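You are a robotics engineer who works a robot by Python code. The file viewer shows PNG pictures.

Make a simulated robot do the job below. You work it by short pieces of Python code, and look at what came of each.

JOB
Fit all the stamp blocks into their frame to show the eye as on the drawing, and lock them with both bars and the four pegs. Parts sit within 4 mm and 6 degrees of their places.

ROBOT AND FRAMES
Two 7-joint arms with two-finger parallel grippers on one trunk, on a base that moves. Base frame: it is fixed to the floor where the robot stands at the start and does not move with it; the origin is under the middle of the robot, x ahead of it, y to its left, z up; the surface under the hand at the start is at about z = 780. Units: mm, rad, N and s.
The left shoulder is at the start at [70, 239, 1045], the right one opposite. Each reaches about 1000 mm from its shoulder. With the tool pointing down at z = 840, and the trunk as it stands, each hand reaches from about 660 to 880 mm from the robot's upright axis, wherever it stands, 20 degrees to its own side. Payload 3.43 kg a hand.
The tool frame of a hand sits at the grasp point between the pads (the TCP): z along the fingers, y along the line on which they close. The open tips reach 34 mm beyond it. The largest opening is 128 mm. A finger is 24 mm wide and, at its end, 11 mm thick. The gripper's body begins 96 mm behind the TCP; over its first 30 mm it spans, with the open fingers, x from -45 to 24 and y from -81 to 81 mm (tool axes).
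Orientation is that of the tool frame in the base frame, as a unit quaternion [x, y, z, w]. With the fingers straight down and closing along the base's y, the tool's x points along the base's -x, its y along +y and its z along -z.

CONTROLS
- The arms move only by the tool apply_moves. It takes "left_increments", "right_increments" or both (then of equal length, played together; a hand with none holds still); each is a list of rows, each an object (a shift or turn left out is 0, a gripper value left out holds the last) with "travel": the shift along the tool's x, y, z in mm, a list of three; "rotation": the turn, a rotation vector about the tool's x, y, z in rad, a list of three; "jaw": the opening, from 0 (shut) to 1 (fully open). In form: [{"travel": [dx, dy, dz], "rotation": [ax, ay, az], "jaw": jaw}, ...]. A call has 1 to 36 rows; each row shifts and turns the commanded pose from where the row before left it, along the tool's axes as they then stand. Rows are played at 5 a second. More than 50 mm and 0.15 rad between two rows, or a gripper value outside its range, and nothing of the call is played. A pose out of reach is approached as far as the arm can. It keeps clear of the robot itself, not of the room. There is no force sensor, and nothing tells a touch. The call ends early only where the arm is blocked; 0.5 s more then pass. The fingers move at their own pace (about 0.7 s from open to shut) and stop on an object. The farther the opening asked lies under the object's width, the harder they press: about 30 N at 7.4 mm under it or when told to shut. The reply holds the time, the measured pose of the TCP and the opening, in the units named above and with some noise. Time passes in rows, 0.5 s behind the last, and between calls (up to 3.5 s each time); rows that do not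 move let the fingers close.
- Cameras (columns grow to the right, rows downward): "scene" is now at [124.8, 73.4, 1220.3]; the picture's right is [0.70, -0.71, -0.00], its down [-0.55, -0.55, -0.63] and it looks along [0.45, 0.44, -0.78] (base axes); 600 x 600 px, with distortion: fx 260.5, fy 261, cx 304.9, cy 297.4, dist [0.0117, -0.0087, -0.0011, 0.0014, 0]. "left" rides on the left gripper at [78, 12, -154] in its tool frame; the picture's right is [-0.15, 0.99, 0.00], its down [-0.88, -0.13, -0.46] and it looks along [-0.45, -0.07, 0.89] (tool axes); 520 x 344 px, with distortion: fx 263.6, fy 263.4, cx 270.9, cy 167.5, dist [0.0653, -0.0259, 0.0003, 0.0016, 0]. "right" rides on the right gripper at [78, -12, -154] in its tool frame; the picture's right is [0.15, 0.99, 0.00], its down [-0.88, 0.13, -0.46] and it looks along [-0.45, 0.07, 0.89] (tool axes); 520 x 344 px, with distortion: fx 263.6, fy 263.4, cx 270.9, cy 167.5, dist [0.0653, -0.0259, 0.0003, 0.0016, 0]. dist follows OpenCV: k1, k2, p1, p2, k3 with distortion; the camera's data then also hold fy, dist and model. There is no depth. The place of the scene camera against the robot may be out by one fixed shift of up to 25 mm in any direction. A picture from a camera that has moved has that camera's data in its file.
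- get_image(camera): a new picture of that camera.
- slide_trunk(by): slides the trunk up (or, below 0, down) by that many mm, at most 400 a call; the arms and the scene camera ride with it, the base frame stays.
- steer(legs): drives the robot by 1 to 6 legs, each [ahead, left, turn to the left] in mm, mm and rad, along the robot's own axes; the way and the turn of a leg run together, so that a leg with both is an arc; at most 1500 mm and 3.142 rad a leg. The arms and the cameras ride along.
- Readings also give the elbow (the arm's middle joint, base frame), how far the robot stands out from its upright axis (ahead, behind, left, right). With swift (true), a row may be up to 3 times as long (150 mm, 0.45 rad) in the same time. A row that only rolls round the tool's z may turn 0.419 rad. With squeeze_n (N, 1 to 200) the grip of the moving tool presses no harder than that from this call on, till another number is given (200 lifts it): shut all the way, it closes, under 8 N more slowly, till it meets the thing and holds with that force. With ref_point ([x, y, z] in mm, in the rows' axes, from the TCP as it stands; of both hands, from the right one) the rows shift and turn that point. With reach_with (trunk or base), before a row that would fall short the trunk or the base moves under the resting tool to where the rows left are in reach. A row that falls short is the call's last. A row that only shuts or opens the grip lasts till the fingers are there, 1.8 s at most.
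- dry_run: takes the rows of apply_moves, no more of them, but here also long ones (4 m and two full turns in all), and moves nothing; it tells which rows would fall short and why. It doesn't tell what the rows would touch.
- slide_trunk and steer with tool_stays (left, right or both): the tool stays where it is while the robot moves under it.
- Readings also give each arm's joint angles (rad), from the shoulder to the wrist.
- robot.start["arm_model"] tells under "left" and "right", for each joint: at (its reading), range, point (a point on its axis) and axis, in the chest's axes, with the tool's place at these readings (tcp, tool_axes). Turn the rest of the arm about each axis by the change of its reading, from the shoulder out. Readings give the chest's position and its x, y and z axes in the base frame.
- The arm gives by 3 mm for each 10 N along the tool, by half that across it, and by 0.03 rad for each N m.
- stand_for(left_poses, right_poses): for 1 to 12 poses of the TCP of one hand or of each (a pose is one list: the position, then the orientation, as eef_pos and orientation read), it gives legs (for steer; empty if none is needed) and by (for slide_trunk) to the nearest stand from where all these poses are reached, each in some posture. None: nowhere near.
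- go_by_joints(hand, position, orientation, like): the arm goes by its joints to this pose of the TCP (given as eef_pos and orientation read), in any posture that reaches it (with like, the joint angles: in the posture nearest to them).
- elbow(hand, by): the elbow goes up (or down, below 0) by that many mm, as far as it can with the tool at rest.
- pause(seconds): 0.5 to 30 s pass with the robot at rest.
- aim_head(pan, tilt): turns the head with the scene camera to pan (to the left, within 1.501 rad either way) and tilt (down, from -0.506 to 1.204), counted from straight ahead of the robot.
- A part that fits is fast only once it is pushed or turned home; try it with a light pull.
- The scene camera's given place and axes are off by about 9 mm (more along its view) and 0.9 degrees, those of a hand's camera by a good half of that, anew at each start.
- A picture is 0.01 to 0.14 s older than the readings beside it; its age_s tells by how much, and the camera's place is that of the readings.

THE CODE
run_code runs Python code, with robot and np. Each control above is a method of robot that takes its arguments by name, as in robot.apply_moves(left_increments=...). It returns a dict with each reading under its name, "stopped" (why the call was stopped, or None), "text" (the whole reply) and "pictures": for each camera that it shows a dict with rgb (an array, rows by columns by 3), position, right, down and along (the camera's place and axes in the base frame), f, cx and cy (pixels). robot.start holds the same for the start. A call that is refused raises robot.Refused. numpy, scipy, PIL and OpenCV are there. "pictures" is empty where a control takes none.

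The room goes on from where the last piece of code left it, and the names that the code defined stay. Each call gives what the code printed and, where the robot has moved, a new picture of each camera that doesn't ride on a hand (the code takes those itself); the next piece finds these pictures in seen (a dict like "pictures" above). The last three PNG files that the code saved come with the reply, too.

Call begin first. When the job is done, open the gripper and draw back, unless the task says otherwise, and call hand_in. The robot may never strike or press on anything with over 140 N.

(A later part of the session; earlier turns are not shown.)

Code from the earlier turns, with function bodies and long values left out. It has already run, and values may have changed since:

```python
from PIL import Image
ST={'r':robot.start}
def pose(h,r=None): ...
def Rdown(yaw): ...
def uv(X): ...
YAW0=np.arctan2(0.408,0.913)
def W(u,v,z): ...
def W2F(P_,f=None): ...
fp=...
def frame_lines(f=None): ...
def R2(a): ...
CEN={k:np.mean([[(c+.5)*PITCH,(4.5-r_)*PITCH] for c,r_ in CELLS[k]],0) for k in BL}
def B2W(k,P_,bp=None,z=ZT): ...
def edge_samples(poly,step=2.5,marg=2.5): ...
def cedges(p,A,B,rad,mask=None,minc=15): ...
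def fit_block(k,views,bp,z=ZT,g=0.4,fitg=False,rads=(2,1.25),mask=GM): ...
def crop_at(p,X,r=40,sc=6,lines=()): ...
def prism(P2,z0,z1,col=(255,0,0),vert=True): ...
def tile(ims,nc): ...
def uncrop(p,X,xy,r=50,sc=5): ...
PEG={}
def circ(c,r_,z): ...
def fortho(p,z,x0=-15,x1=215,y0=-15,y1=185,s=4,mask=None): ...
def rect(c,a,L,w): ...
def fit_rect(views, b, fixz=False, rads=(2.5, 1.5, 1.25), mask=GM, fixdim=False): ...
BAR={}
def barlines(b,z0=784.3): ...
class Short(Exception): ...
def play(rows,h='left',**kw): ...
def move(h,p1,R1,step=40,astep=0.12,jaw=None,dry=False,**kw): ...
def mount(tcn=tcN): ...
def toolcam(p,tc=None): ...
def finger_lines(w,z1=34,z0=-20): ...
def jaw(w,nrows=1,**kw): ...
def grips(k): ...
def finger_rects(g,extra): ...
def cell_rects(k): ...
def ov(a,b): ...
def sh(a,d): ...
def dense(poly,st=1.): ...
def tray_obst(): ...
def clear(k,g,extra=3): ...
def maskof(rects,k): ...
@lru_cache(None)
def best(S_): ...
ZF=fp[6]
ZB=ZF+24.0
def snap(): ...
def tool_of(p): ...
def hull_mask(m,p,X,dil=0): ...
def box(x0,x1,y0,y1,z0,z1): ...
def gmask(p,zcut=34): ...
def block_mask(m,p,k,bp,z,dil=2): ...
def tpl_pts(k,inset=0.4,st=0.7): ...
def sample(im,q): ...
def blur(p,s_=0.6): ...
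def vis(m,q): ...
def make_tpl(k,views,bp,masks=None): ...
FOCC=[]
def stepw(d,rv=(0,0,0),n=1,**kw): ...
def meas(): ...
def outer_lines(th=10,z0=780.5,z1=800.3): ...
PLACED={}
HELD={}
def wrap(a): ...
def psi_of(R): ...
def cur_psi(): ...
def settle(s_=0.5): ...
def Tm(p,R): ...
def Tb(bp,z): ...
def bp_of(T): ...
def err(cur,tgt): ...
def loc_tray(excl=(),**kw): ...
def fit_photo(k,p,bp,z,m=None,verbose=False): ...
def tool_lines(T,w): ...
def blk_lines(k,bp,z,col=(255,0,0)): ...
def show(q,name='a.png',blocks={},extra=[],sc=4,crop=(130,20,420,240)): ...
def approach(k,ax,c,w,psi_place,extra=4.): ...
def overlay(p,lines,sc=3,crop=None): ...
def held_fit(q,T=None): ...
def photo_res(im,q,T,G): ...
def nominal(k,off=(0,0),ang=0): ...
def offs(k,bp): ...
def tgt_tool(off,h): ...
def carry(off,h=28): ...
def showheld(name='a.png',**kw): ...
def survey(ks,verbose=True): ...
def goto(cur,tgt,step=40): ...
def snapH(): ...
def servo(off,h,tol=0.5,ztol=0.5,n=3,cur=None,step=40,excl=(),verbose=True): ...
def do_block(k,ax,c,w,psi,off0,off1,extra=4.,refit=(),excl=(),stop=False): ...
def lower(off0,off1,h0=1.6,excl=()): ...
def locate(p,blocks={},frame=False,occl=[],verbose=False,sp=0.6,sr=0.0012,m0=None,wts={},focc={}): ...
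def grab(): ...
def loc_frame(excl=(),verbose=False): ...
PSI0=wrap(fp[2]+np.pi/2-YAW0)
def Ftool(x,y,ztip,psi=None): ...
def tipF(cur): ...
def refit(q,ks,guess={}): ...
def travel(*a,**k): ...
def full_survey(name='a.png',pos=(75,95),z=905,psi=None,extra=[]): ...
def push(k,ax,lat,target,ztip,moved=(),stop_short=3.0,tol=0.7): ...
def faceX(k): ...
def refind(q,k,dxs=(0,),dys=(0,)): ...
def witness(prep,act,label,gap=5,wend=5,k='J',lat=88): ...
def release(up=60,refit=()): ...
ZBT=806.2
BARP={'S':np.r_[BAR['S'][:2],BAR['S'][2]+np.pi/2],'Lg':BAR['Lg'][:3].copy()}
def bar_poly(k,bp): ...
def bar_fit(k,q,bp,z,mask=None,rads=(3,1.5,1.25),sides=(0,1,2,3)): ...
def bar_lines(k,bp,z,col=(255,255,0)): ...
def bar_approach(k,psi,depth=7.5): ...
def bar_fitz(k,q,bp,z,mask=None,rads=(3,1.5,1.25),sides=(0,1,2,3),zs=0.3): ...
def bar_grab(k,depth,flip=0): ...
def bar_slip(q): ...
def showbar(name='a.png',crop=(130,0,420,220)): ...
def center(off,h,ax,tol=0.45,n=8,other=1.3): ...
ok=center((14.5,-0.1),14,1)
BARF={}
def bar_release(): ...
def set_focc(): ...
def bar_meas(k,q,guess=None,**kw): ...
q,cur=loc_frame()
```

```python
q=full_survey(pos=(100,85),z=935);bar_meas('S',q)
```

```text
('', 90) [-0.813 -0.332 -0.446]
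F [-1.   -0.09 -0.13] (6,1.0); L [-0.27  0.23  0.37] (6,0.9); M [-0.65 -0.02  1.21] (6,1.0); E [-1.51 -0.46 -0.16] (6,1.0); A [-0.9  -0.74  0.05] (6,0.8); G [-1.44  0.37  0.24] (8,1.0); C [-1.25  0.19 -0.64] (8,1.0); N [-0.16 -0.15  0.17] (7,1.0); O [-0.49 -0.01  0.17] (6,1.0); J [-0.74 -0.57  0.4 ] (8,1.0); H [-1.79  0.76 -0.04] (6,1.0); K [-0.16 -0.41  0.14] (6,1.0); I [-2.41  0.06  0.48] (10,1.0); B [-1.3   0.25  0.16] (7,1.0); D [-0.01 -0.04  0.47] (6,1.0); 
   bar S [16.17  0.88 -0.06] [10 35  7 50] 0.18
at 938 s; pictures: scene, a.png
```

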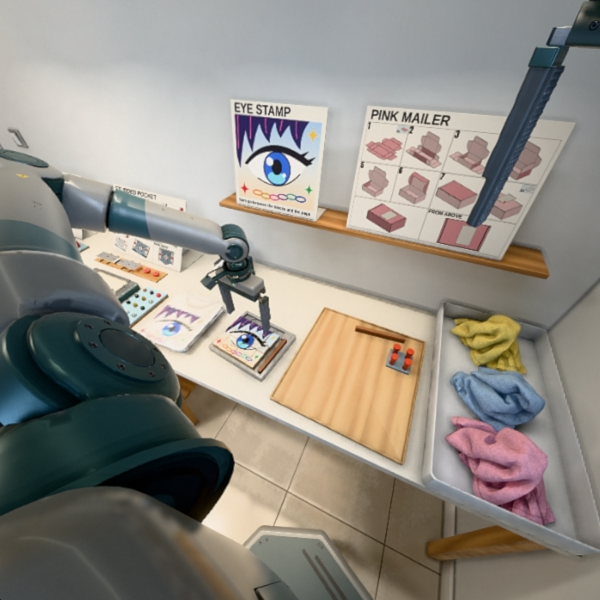

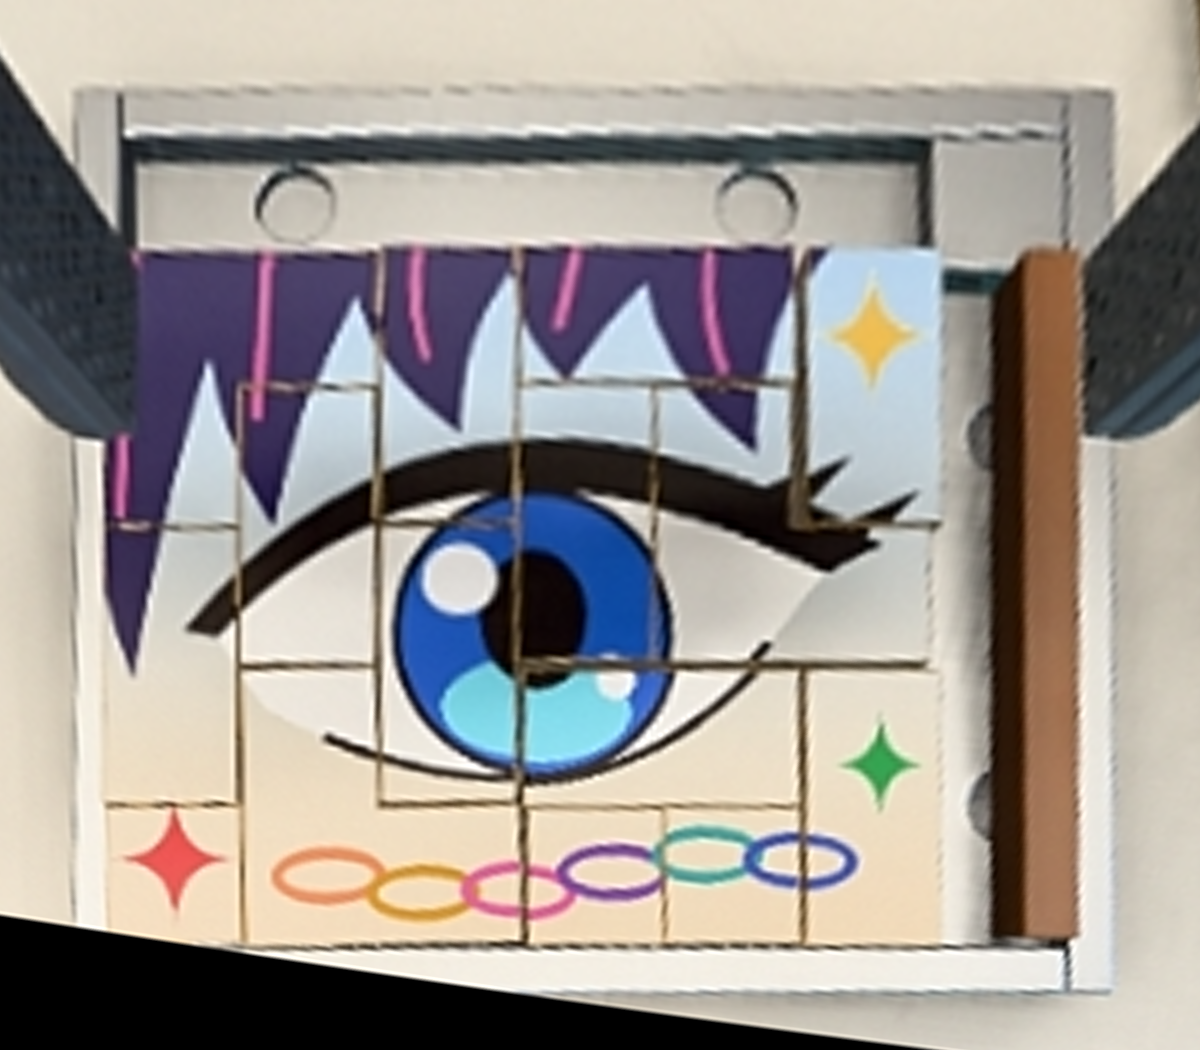

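```python
def bar_push_setup(k,psi,wopen,ztip=804.3):
    i=0 if k=='S' else 1;c=W2F(np.r_[BARF[k][:2],0])[0]
    def T_(s_,z): xy=c[:2].copy();xy[i]=s_;return Ftool(xy[0],xy[1],z,psi)
    s0=c[i]+5.5+12+4
    travel(T_(s0,ZB+12)[:3,3],psi,wopen)
    q,cur=loc_frame();goto(cur,T_(s0,ZB+2));q,cur=loc_frame();print('  tip',tipF(cur),s0)
    goto(cur,T_(s0,ztip+0.5),step=4);q,cur=loc_frame();print('  tip',tipF(cur));bar_meas(k,q)
    return dict(k=k,i=i,T=T_,cur=cur,ztip=ztip)
def bar_push(BPs,to,step=1.2,name='a.png'):
    k,i=BPs['k'],BPs['i'];s1=CEN[k][i]+1+to+5.5+12
    goto(BPs['cur'],BPs['T'](s1,BPs['ztip']),step=step);q,cur=loc_frame();BPs['cur']=cur;tp=tipF(cur)
    o=offs(k,BARF[k]);d_=np.zeros(2);d_[i]=min(0,tp[i]-17.5-CEN[k][i]-1-o[i]);g=BARF[k].copy();g[:2]+=R2(fp[2])@d_
    print('  tip',tp,'expect off %.2f'%(tp[i]-17.5-CEN[k][i]-1),'yaw %.2f'%np.degrees(wrap(psi_of(cur[:3,:3])-psi_of(BPs['T'](0,0)[:3,:3]))));bar_meas(k,q,g,rads=(2,1.25))
    show(q,name,{},frame_lines()+bar_lines(k,BARF[k],ZF+22),crop=(130,0,420,220));return q
BPs=bar_push_setup('S',PSI0-np.pi/2,64)
q=bar_push(BPs,12);show(q,'b.png',crop=(130,0,420,220))
```

```text
tip [213.299  71.176 815.645] 212.67480173481206
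  tip [212.908  71.963 805.889]
   bar S [16.03  0.84 -0.07] [10 40 10 49] 0.16
  tip [203.442  71.642 804.292] expect off 10.94 yaw 0.14
   bar S [10.49  0.49  0.24] [10 37 10 49] 0.15
at 948 s; pictures: scene, a.png, b.png
```

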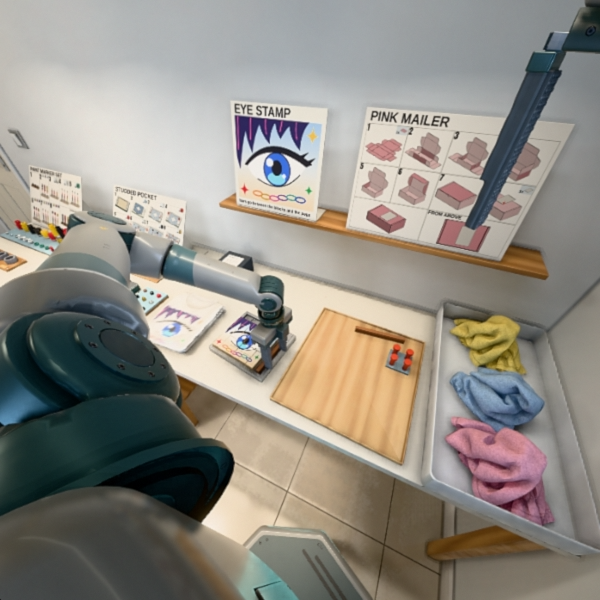

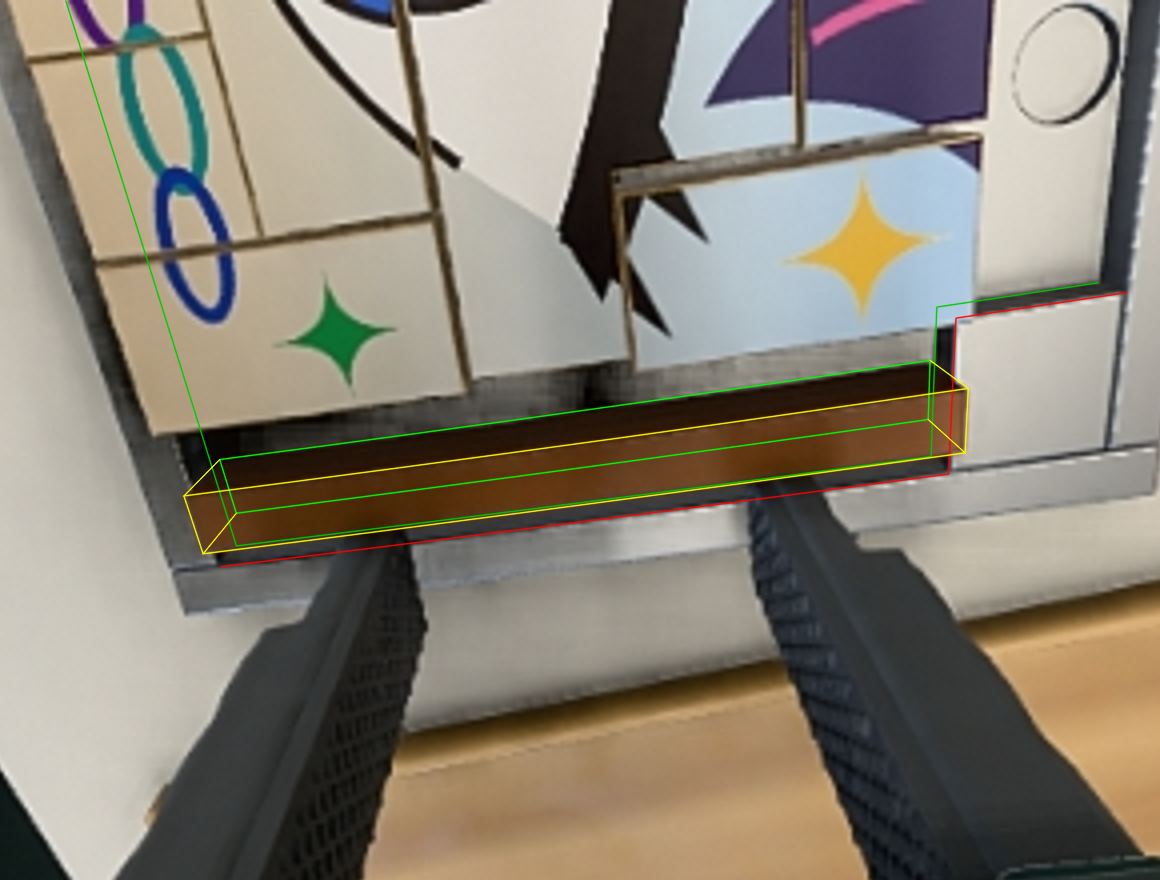

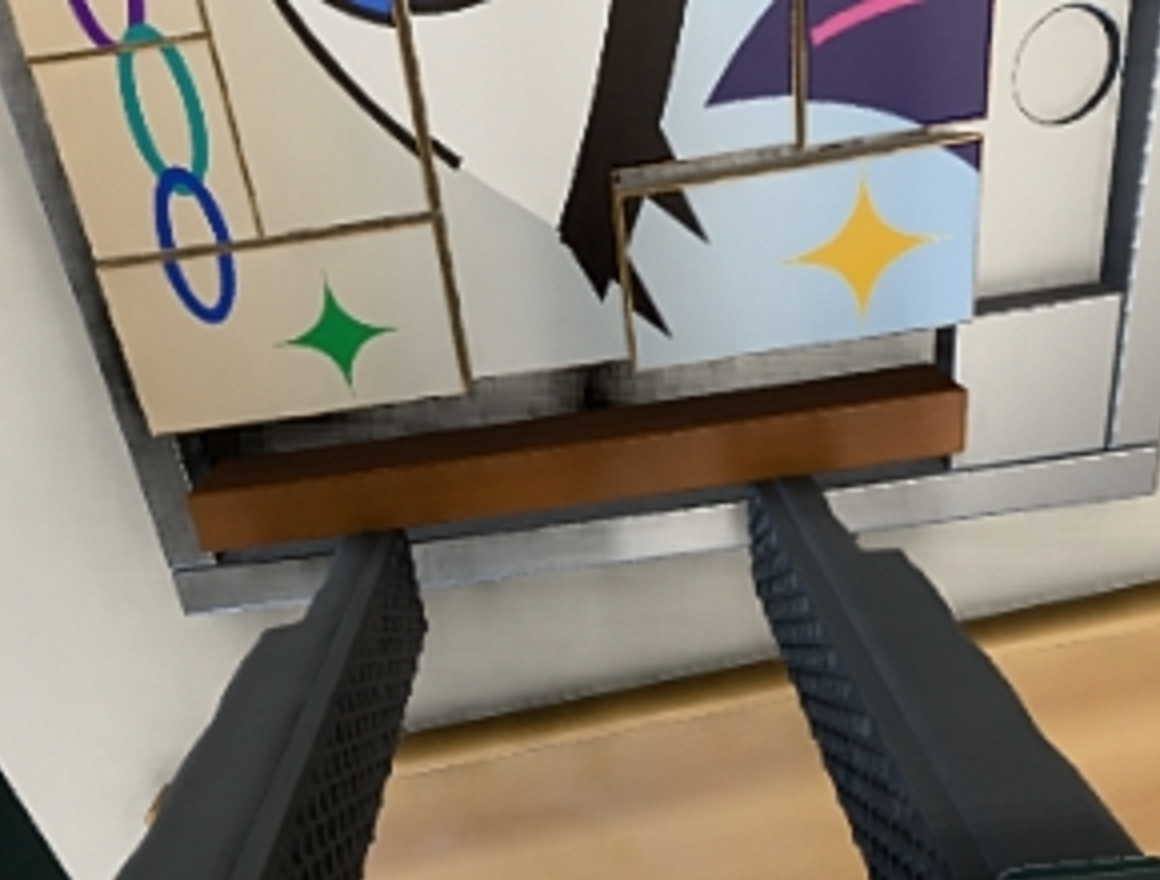

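```python
q=bar_push(BPs,3.0)
def bar_finish(BPs,target=-0.35,tol=0.45):
    k,i=BPs['k'],BPs['i']
    for it in range(6):
        o=offs(k,BARF[k])[i];rem=o-target
        if rem<tol: break
        d_=rem-0.7 if rem>1.5 else 0.65
        dd=np.zeros(2);dd[i]=-d_;stepw(np.r_[R2(fp[2])@dd,0],n=max(1,int(d_/0.6)))
        q,cur=loc_frame();BPs['cur']=cur;tp=tipF(cur);print('  tip',tp,end='')
        dd[i]=min(0,tp[i]-17.9-CEN[k][i]-1-o);g=BARF[k].copy();g[:2]+=R2(fp[2])@dd
        bar_meas(k,q,g,rads=(1.5,1.0),sides=(0,1,2) if k=='S' else (1,2,3))
    return q
q=bar_finish(BPs);show(q,'a.png',{},frame_lines()+bar_lines('S',BARF['S'],ZF+22),crop=(130,0,420,220));show(q,'b.png',crop=(130,0,420,220));refit(q,['K','I','D'])
```

```text
tip [195.487  71.704 804.042] expect off 2.99 yaw 0.12
   bar S [2.58 0.59 0.28] [10 37 10 49] 0.21
  tip [193.272  71.726 803.723]   bar S [0.05 0.64 0.15] [10 36 10  0] 0.15
    K [-0.21 -0.36  0.17] rms 6.1 vis 1.00;    I [-2.36  0.16  0.12] rms 17.5 vis 1.00;    D [ 0.08 -0.14  0.27] rms 8.3 vis 1.00;
at 951 s; pictures: scene, a.png, b.png
```

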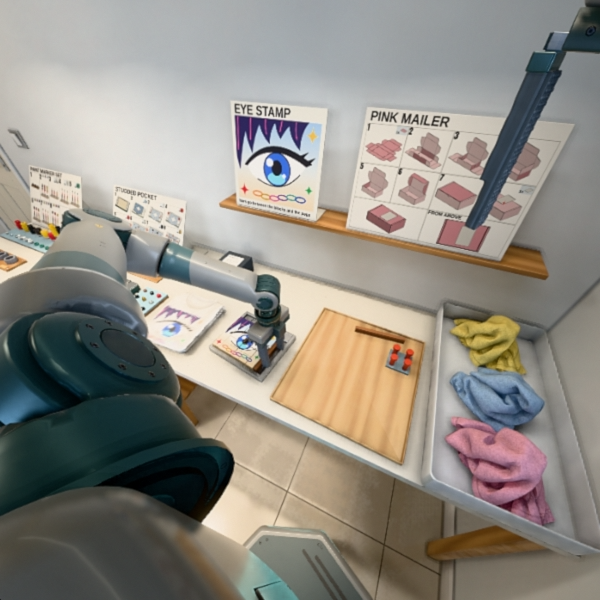

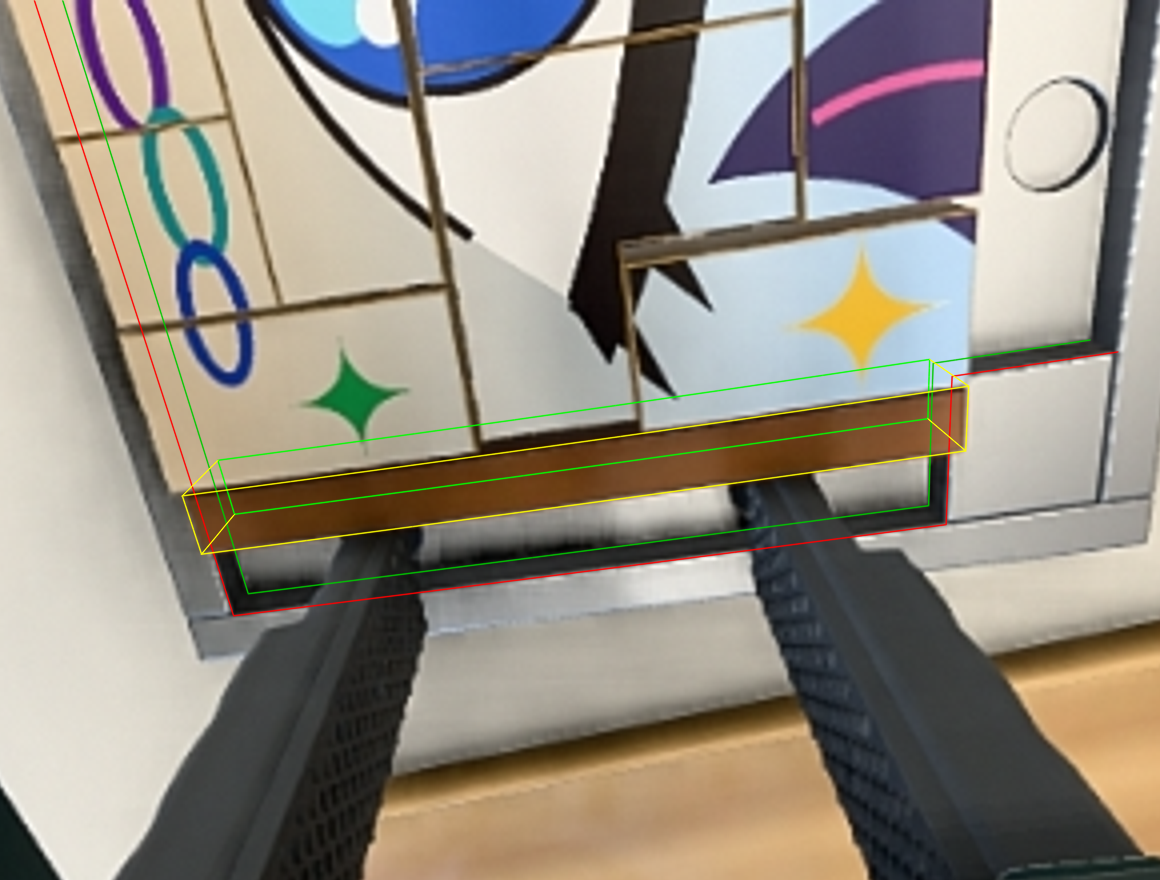

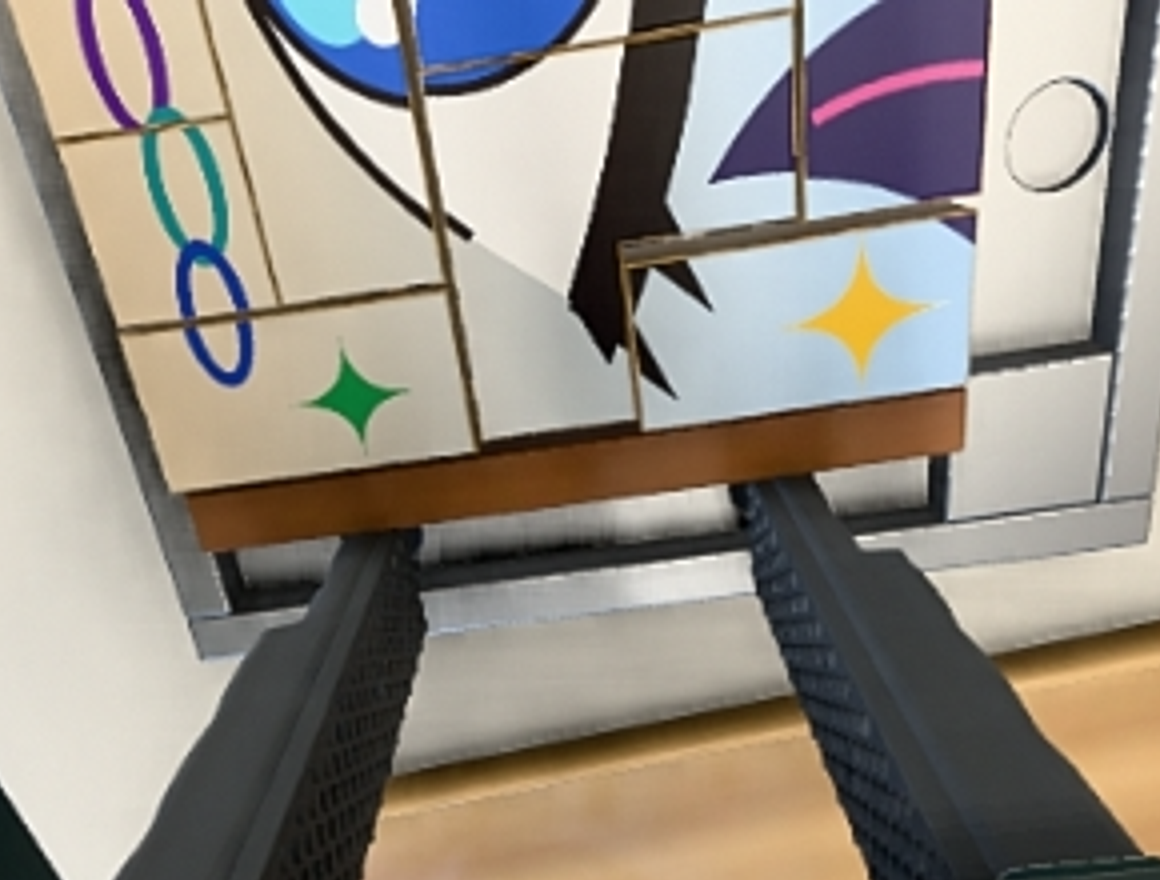

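```python
q=bar_finish(BPs,target=-0.8,tol=0.45);refit(q,['K','D','O','J','B'])
stepw(np.r_[R2(fp[2])@[3,0],0]);stepw([0,0,40],n=3)
psiL=wrap(BAR['Lg'][2]-YAW0);print(psiL)
def bar_approach(k,psi,depth=7.5):
    bp=BARP[k];R=Rdown(YAW0+psi)
    p0=pose('left')[0]
    if p0[2]<885: move('left',[p0[0],p0[1],890],pose('left')[1])
    travel(W(600,30,890),psi,24);travel([bp[0],bp[1],880],psi)
    tgt=Tm([bp[0],bp[1],ZBT+34-depth],R);hov=tgt.copy();hov[2,3]+=depth+5
    def est():
        settle();q=snap();cur=Tm(*tool_of(q));cur[:3,3]=0.65*cur[:3,3]+0.35*pose('left')[0];return q,cur
    goto(est()[1],hov);q,cur=est();b2,cnt,e=bar_fit(k,q,bp,ZBT,rads=(4,2,1.25));print('from above',b2-bp,cnt,e)
    goto(cur,tgt,step=5)
    for i in range(3):
        q,cur=est();e,er=err(cur,tgt);print('  err',e,er*1e3)
        if np.linalg.norm(e[:2])<1.6 and abs(e[2])<0.9 and np.linalg.norm(er)<0.009: break
        t2=tgt.copy();t2[:3,3]=cur[:3,3]+0.7*e
        if i<2: goto(cur,t2)
    HELD.update(k=k,q=q,cur=cur,w=11,psi0=psi)
    show(q,'a.png',extra=bar_lines(k,bp,ZBT)+tool_lines(cur,q['jaw']),crop=(130,0,420,230))
    print('depth',ZBT-(cur@[0,0,34,1])[2],bar_fitz(k,q,bp,ZBT))
bar_approach('Lg',psiL)
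```

```text
tip [193.279  71.74  803.693]   bar S [0.05 0.64 0.14] [10 36 10  0] 0.15
  tip [193.299  71.757 803.687]   bar S [0.06 0.67 0.14] [10 36 10  0] 0.16
  tip [193.312  71.755 803.668]   bar S [0.07 0.6  0.11] [10 37 10  0] 0.13
  tip [192.008  72.428 803.473]   bar S [-1.23  0.86  0.16] [10 37 10  0] 0.13
    K [-0.37 -0.35  0.22] rms 5.5 vis 1.00;    D [-0.56 -0.11  0.35] rms 7.4 vis 1.00;    O [-0.21  0.05  0.34] rms 8.0 vis 1.00;    J [-0.41 -0.51  0.4 ] rms 10.8 vis 0.72;    B [-1.02  0.36 -0.15] rms 7.6 vis 0.49;
-1.465114846865207
from above [-0.229 -0.032 -0.001] [50 10 50 10] 0.1310624902736217
  err [ 1.668 -0.493 -0.678] [-5.453 -1.581  2.616]
  err [0.112 0.066 0.51 ] [-5.562 -1.723  1.87 ]
depth 8.009627055181568 (array([657.303, 271.512,  -1.045, 805.234]), array([50,  0, 50, 10]), np.float64(0.14172314266572833))
at 967 s; pictures: scene, a.png
```

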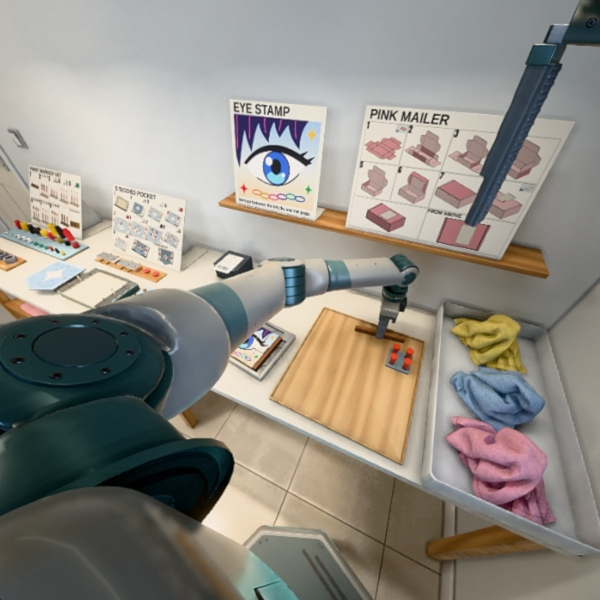

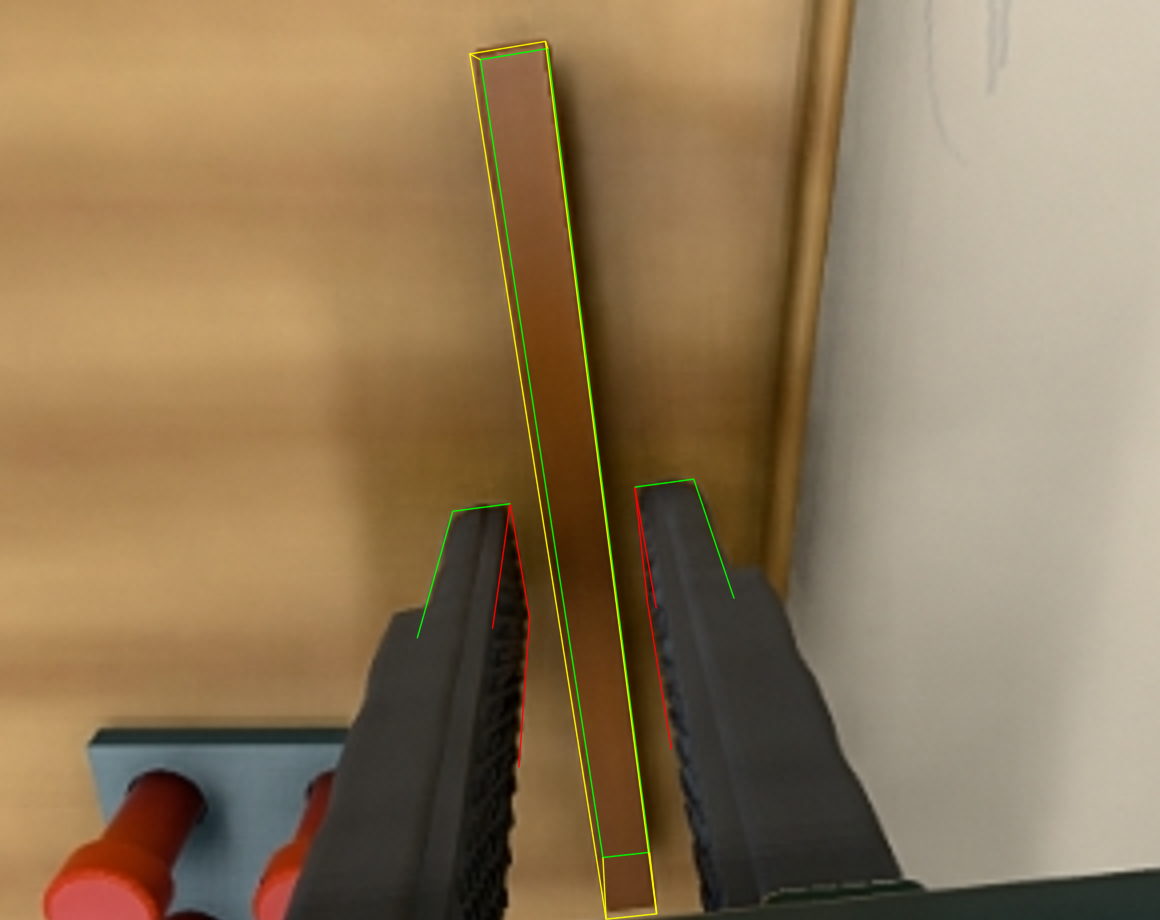

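```python
q=bar_grab('Lg',7.8)
travel(W(690,130,895),psiL)
HELD['psi']=PSI0-np.pi/2
if abs(wrap(psi_of(tgt_tool((0,15),28)[:3,:3])-HELD['psi']))>1: HELD['H']=HELD['H']@Tm([0,0,0],np.diag([-1.,-1,1]))
carry((0,14.5),26.5)
q,cur=servo((0,14.5),14.5,cur=HELD['cur'],n=1,step=5)
ok=center((0,14.5),14,0);print(ok,bar_slip(HELD['q']));showbar()
```

```text
width 10.6 [32  0 20 10] 0.07712803986701555 centre in tool [ 0.488 -0.267 24.2  ] 179.943842591802
slip (array([ 0.034, -0.001, -0.001]), array([32,  0, 20, 10]))
  at [ 0.143 13.868 -0.084] h 28.40 tilt 0.30 ('FLMEAGCNOJHKIBD', 0) [0.1 0.2 0.1]
  at [ 0.823 14.275 -0.071] h 25.54 tilt 0.31 ('FLMEAGCNOJHKIBD', 0) [-0.3  0.4  0.1]
  at [ 0.01  13.795 -0.014] h 26.64 tilt 0.27 ('FLMEAGCNOJHKIBD', 0) [-1.1  0.3  0.2]
  at [-1.05  13.256 -0.097] h 14.90 tilt 0.22 ('FLMEAGCNOJHKIBD', 0) [-0.4  0.1 -0.1]
  at [-1.12  13.879 -0.143] h 14.43
  at [ 0.093 14.22  -0.064] h 14.57
True (array([-0.568,  0.029,  0.   ]), array([32,  0, 20, 10]))
at 986 s; pictures: scene, a.png
```

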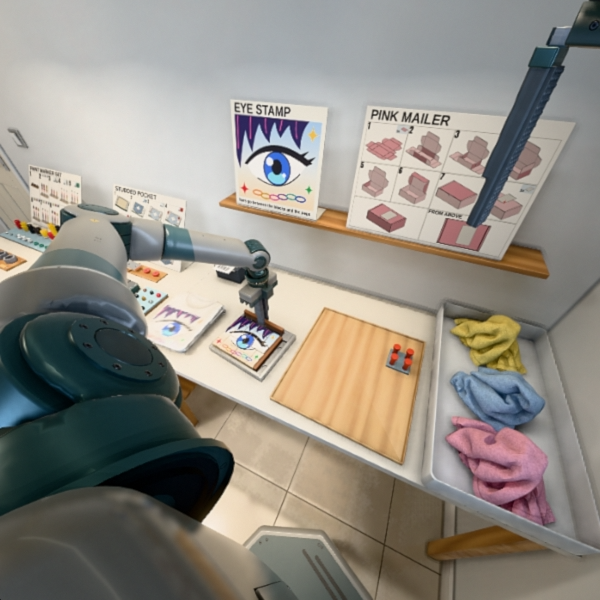

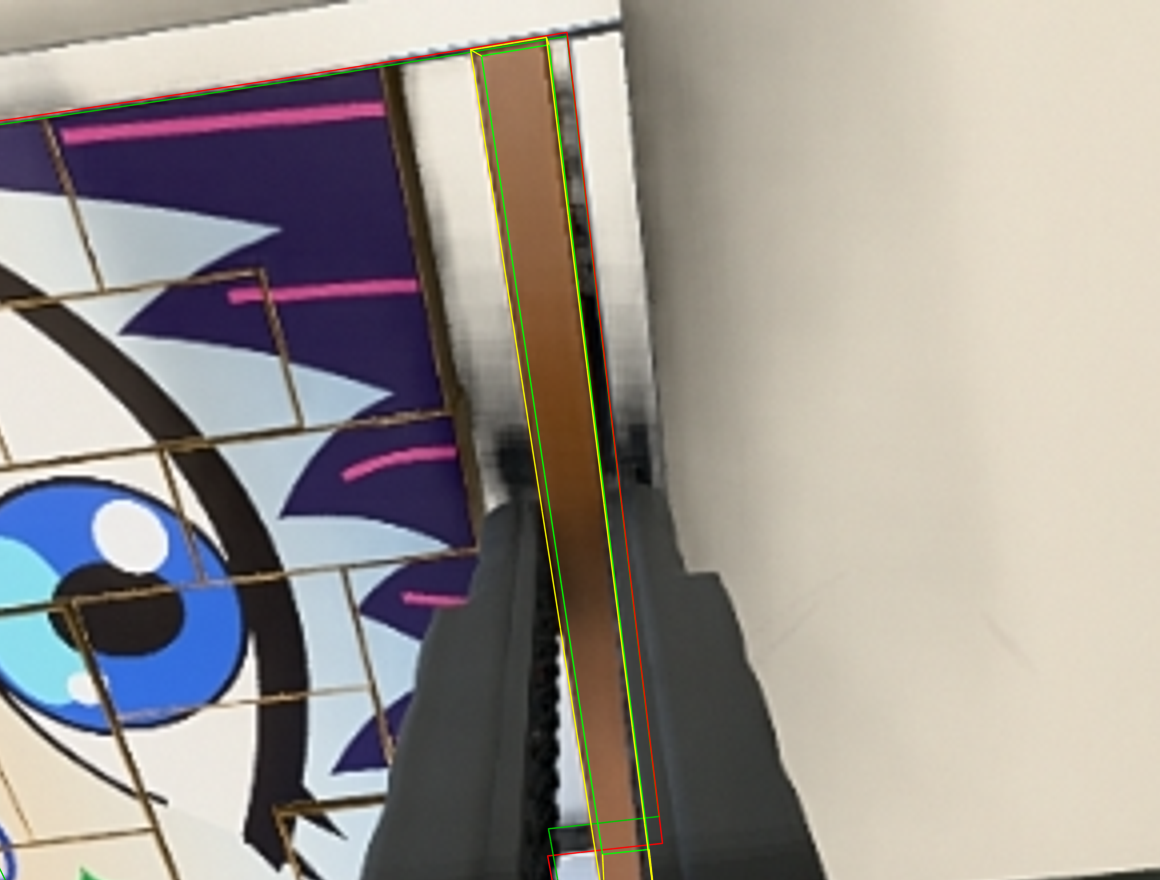

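```python
q,cur=servo((0.2,14.5),8,cur=HELD['cur'],n=1,step=2);print(bar_slip(q),bar_fitz('Lg',q,bp_of(cur@HELD['H'])[0],bp_of(cur@HELD['H'])[1]-2)[0][3]-bp_of(cur@HELD['H'])[1]+2);showbar()
```

```text
at [ 0.666 14.812 -0.041] h 8.15 tilt 0.18 ('FLMEAGCNOJHKIBD', 0) [-0.6 -0.4  0.5]
(array([ 0.112, -0.027,  0.001]), array([32,  0, 20,  9])) -7.457729708907436
at 988 s; pictures: scene, a.png
```

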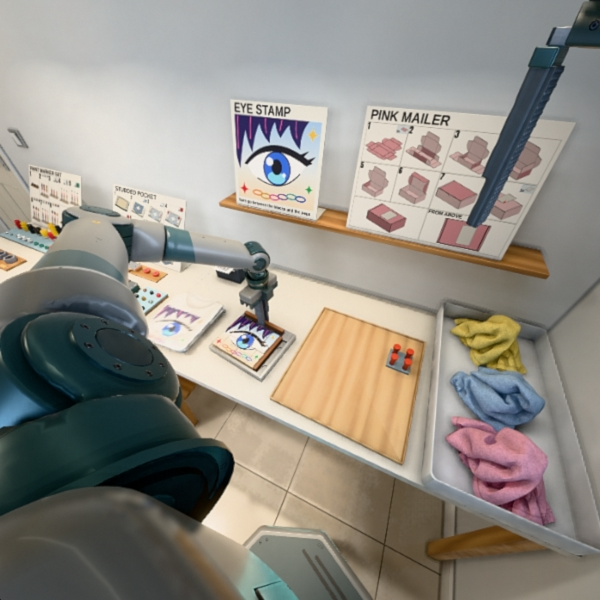

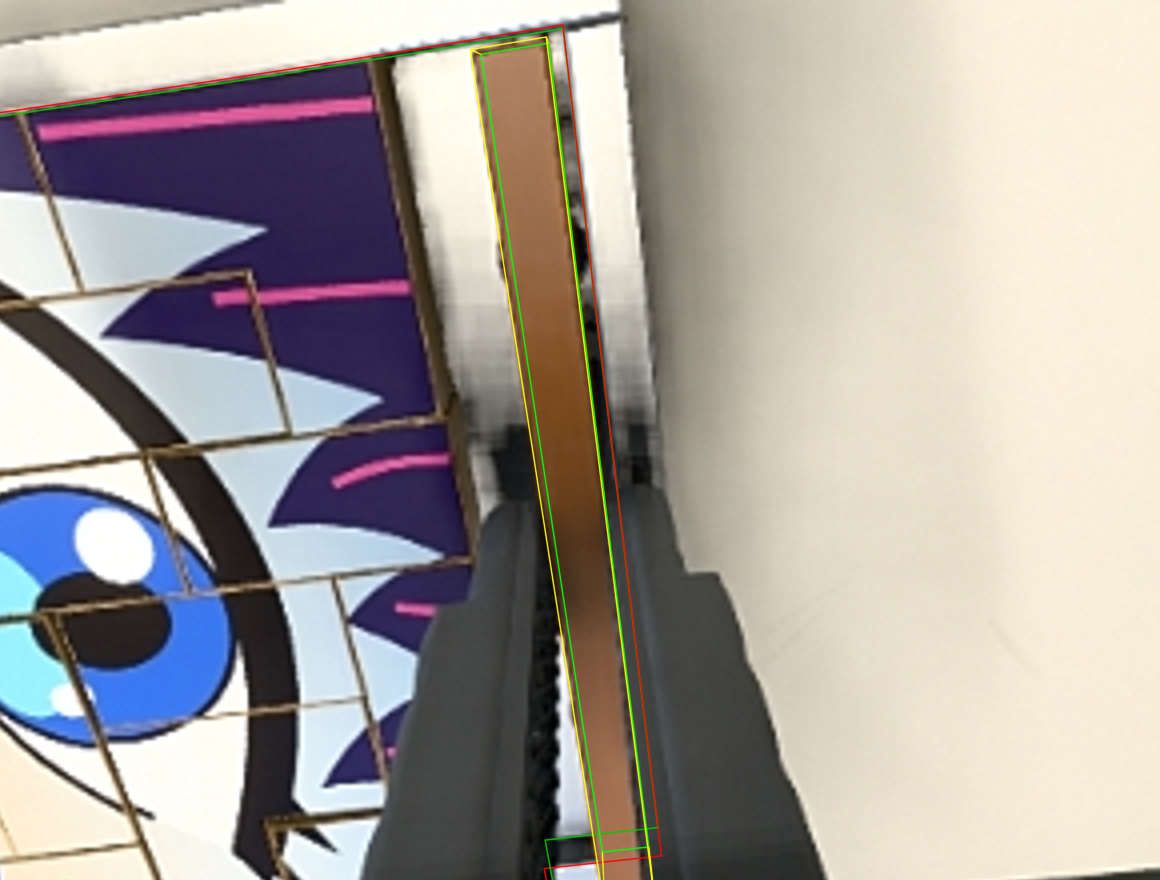

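```python
q,cur=servo((0.1,15.8),1.0,cur=HELD['cur'],n=1,step=2.5)
q,cur=servo((0.1,17.1),0.1,cur=cur,n=4,tol=0.55,ztol=0.7,step=1);print(bar_slip(q))
bar_release()
q=full_survey(pos=(85,90),z=935);bar_meas('Lg',q)
```

```text
at [ 0.531 15.913  0.028] h 1.14 tilt 0.26 ('FLMEAGCNOJHKIBD', 0) [-0.6  0.5 -0.7]
  at [-0.752 16.738 -0.115] h 0.65 tilt 0.08 ('FLMEAGCNOJHKIBD', 0) [-1.2  0.6 -0.1]
  at [-0.447 17.212 -0.019] h 0.31 tilt 0.05 ('FLMEAGCNOJHKIBD', 0) [ 0.2  0.7 -0.4]
(array([-0.767,  0.009, -0.001]), array([32,  0, 17, 10]))
('', 54) [ 0.114 -0.174  0.107]
F [-0.91 -0.46  0.17] (6,1.0); L [-0.32 -0.13  0.1 ] (5,0.7); M [-0.66 -0.51  0.97] (5,0.9); E [-1.51 -0.85 -0.24] (6,1.0); A [-0.82 -1.19  0.  ] (7,1.0); G [-1.39 -0.51  0.08] (9,1.0); C [-1.15 -1.31 -0.94] (6,1.0); N [-0.17 -0.61  0.3 ] (7,1.0); O [-0.49 -0.49  0.12] (6,1.0); J [-0.69 -1.02  0.36] (8,1.0); H [-1.6  -0.62 -0.23] (8,1.0); K [-0.5  -0.93  0.11] (4,1.0); I [-2.41 -0.47  0.38] (10,1.0); B [-1.   -1.02  0.66] (7,1.0); D [-0.61 -0.57  0.26] (5,1.0); 
   bar Lg [-0.22 16.37  0.02] [50 10 50 10] 0.15
at 1001 s; pictures: scene, a.png
```

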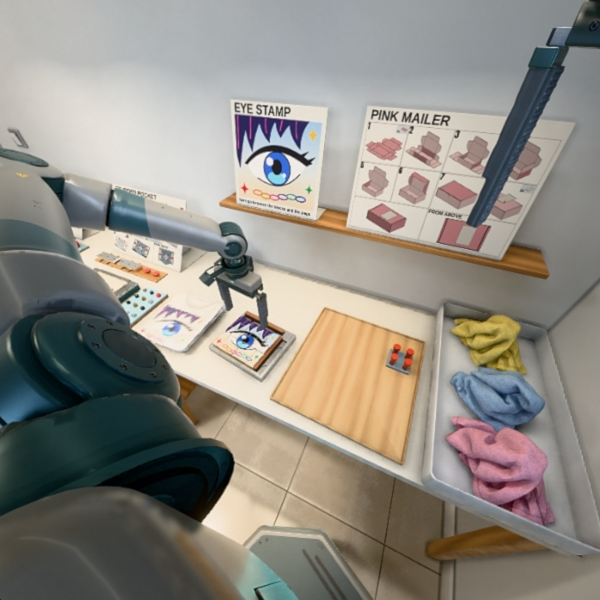

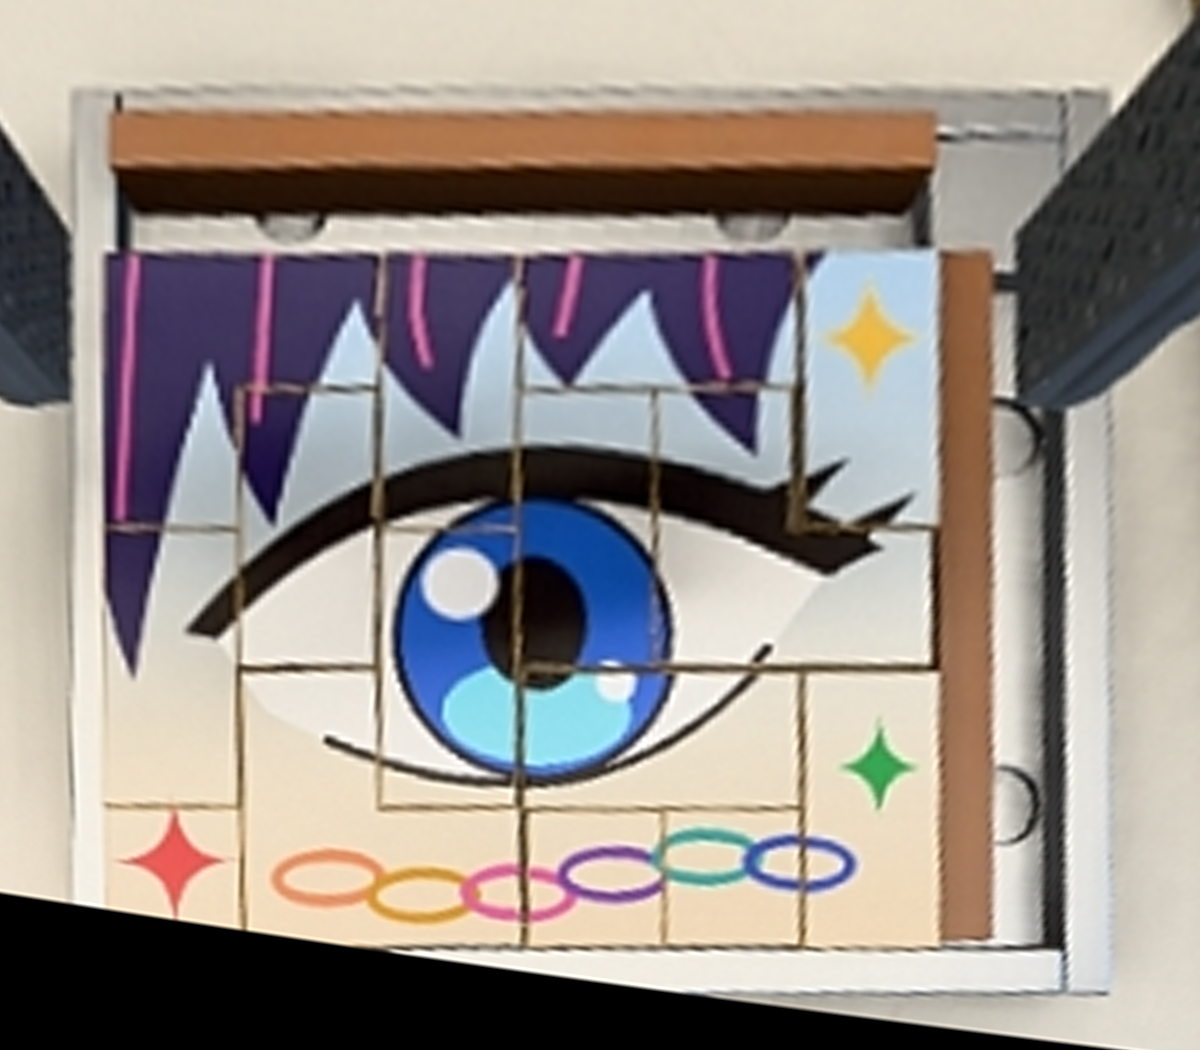

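```python
dd=R2(fp[2])@[0,0.44]
for k in PLACED: PLACED[k]=(PLACED[k][0]+np.r_[dd,0],ZB)
BARF['Lg'][:2]+=dd;set_focc()
BPs=bar_push_setup('Lg',PSI0,80)
q=bar_push(BPs,10,name='b.png')
q=bar_push(BPs,3.0)
q=bar_finish(BPs,target=-0.8,tol=0.5);refit(q,['A','C','B','D'])
show(q,'a.png',{},frame_lines()+bar_lines('Lg',BARF['Lg'],ZF+22),crop=(130,0,420,220))
```

```text
tip [ 84.421 185.378 814.423] 185.30872574983863
  tip [ 84.706 185.122 804.311]
   bar Lg [-0.16 16.96  0.03] [49 10 42 10] 0.11
  tip [ 85.289 173.852 804.25 ] expect off 9.35 yaw -0.16
   bar Lg [-0.21  8.78 -0.12] [49 10 37 10] 0.14
  tip [ 84.484 167.04  804.405] expect off 2.54 yaw 0.31
   bar Lg [-0.37  2.02  0.32] [49 10 40 10] 0.16
  tip [ 84.642 165.174 804.047]   bar Lg [-0.3   0.03  0.3 ] [ 0 10 40 10] 0.14
  tip [ 84.273 164.783 805.089]   bar Lg [-0.55 -0.9   0.25] [ 0 10 40 10] 0.12
    A [-0.81 -0.69 -0.11] rms 6.6 vis 0.97;    C [-1.15 -0.8  -0.63] rms 9.5 vis 1.00;    B [-0.98 -0.53  0.56] rms 5.9 vis 1.00;    D [-0.64 -0.18  0.31] rms 8.9 vis 1.00;
at 1014 s; pictures: scene, b.png, a.png
```

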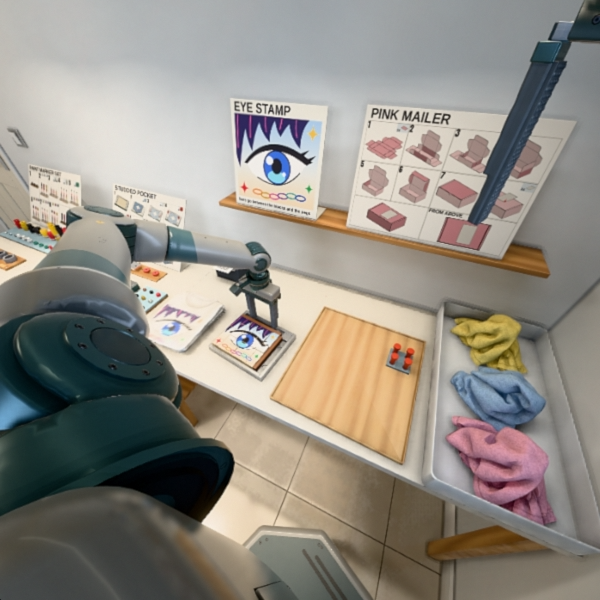

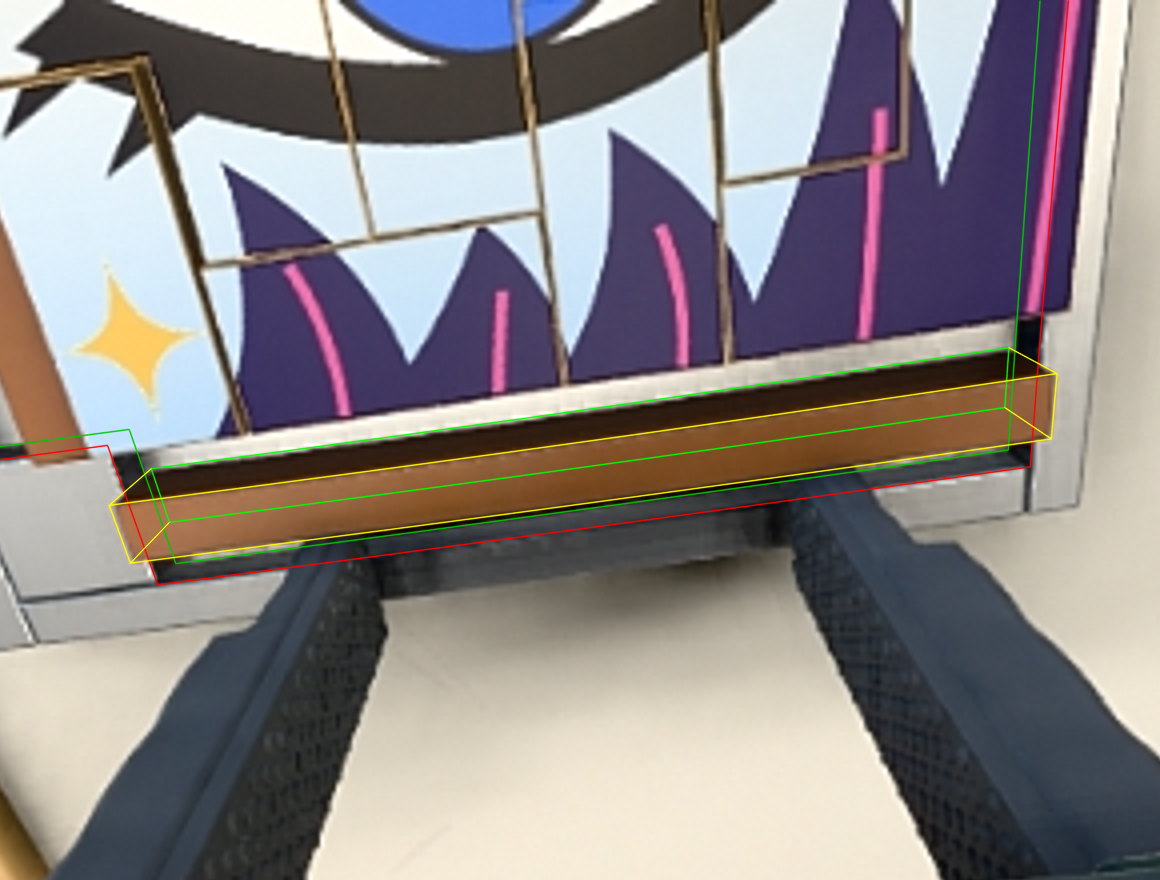

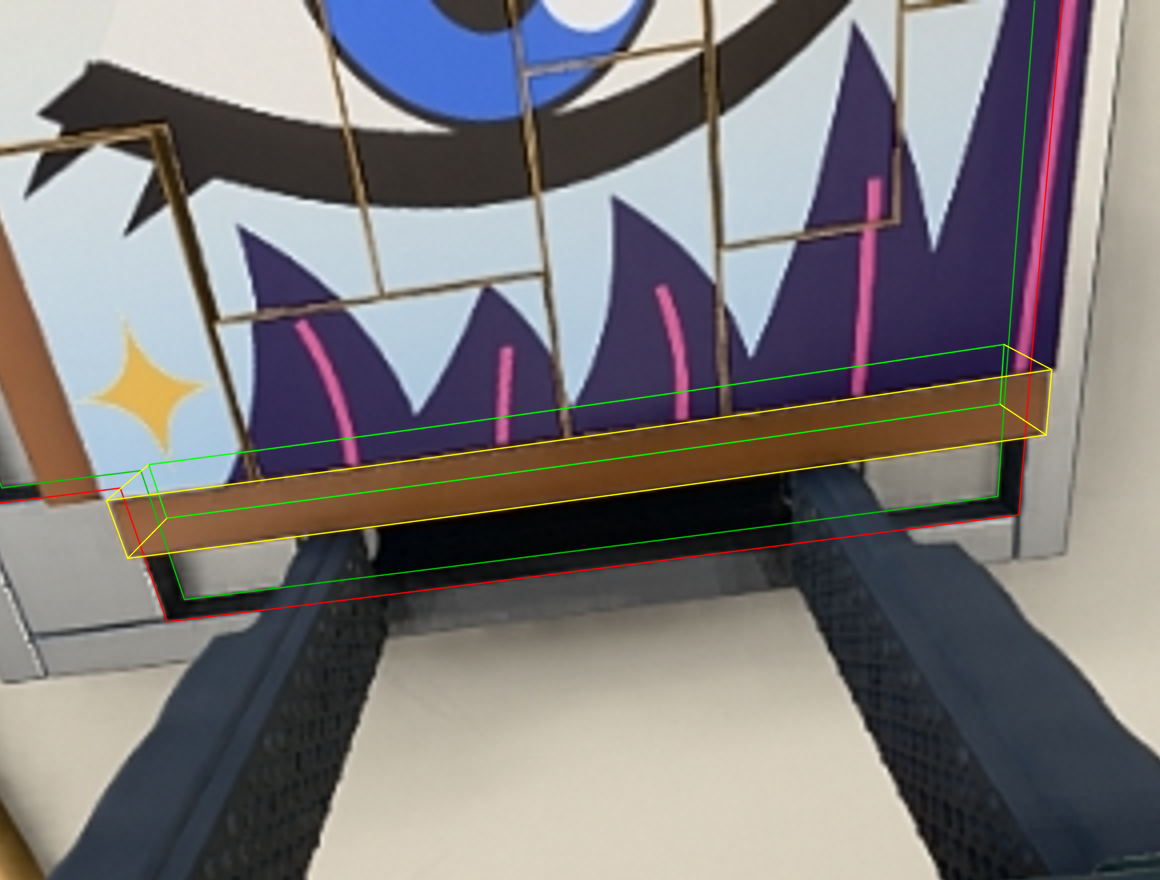

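```python
stepw(np.r_[R2(fp[2])@[0,3],0]);stepw([0,0,45],n=3);stepw([0,0,25])
PV=[]
def pv(u,v,z,psi):
    travel(W(u,v,z),psi,128);settle();q=snap();PV.append(q);return q
pv(630,-100,900,0);pv(635,-100,900,-1.57);pv(590,-100,900,0);pv(635,-40,900,-1.57);pv(680,-100,900,0)
zt=829.5
def pegs_lines(zt=zt,rh=11,hh=12,rs=8,zs=792.3):
    L=[]
    for k,X in PEG.items(): L+=[(circ(X,rh,zt),(0,255,0)),(circ(X,rh,zt-hh),(0,255,255)),(circ(X,rs,zs),(255,255,0))]
    return L
Image.fromarray(tile([crop_at(q,W(635,-100,815),65,6,pegs_lines()) for q in PV[:4]],2)).save('a.png')
```

```text
at 1038 s; pictures: scene, a.png
```

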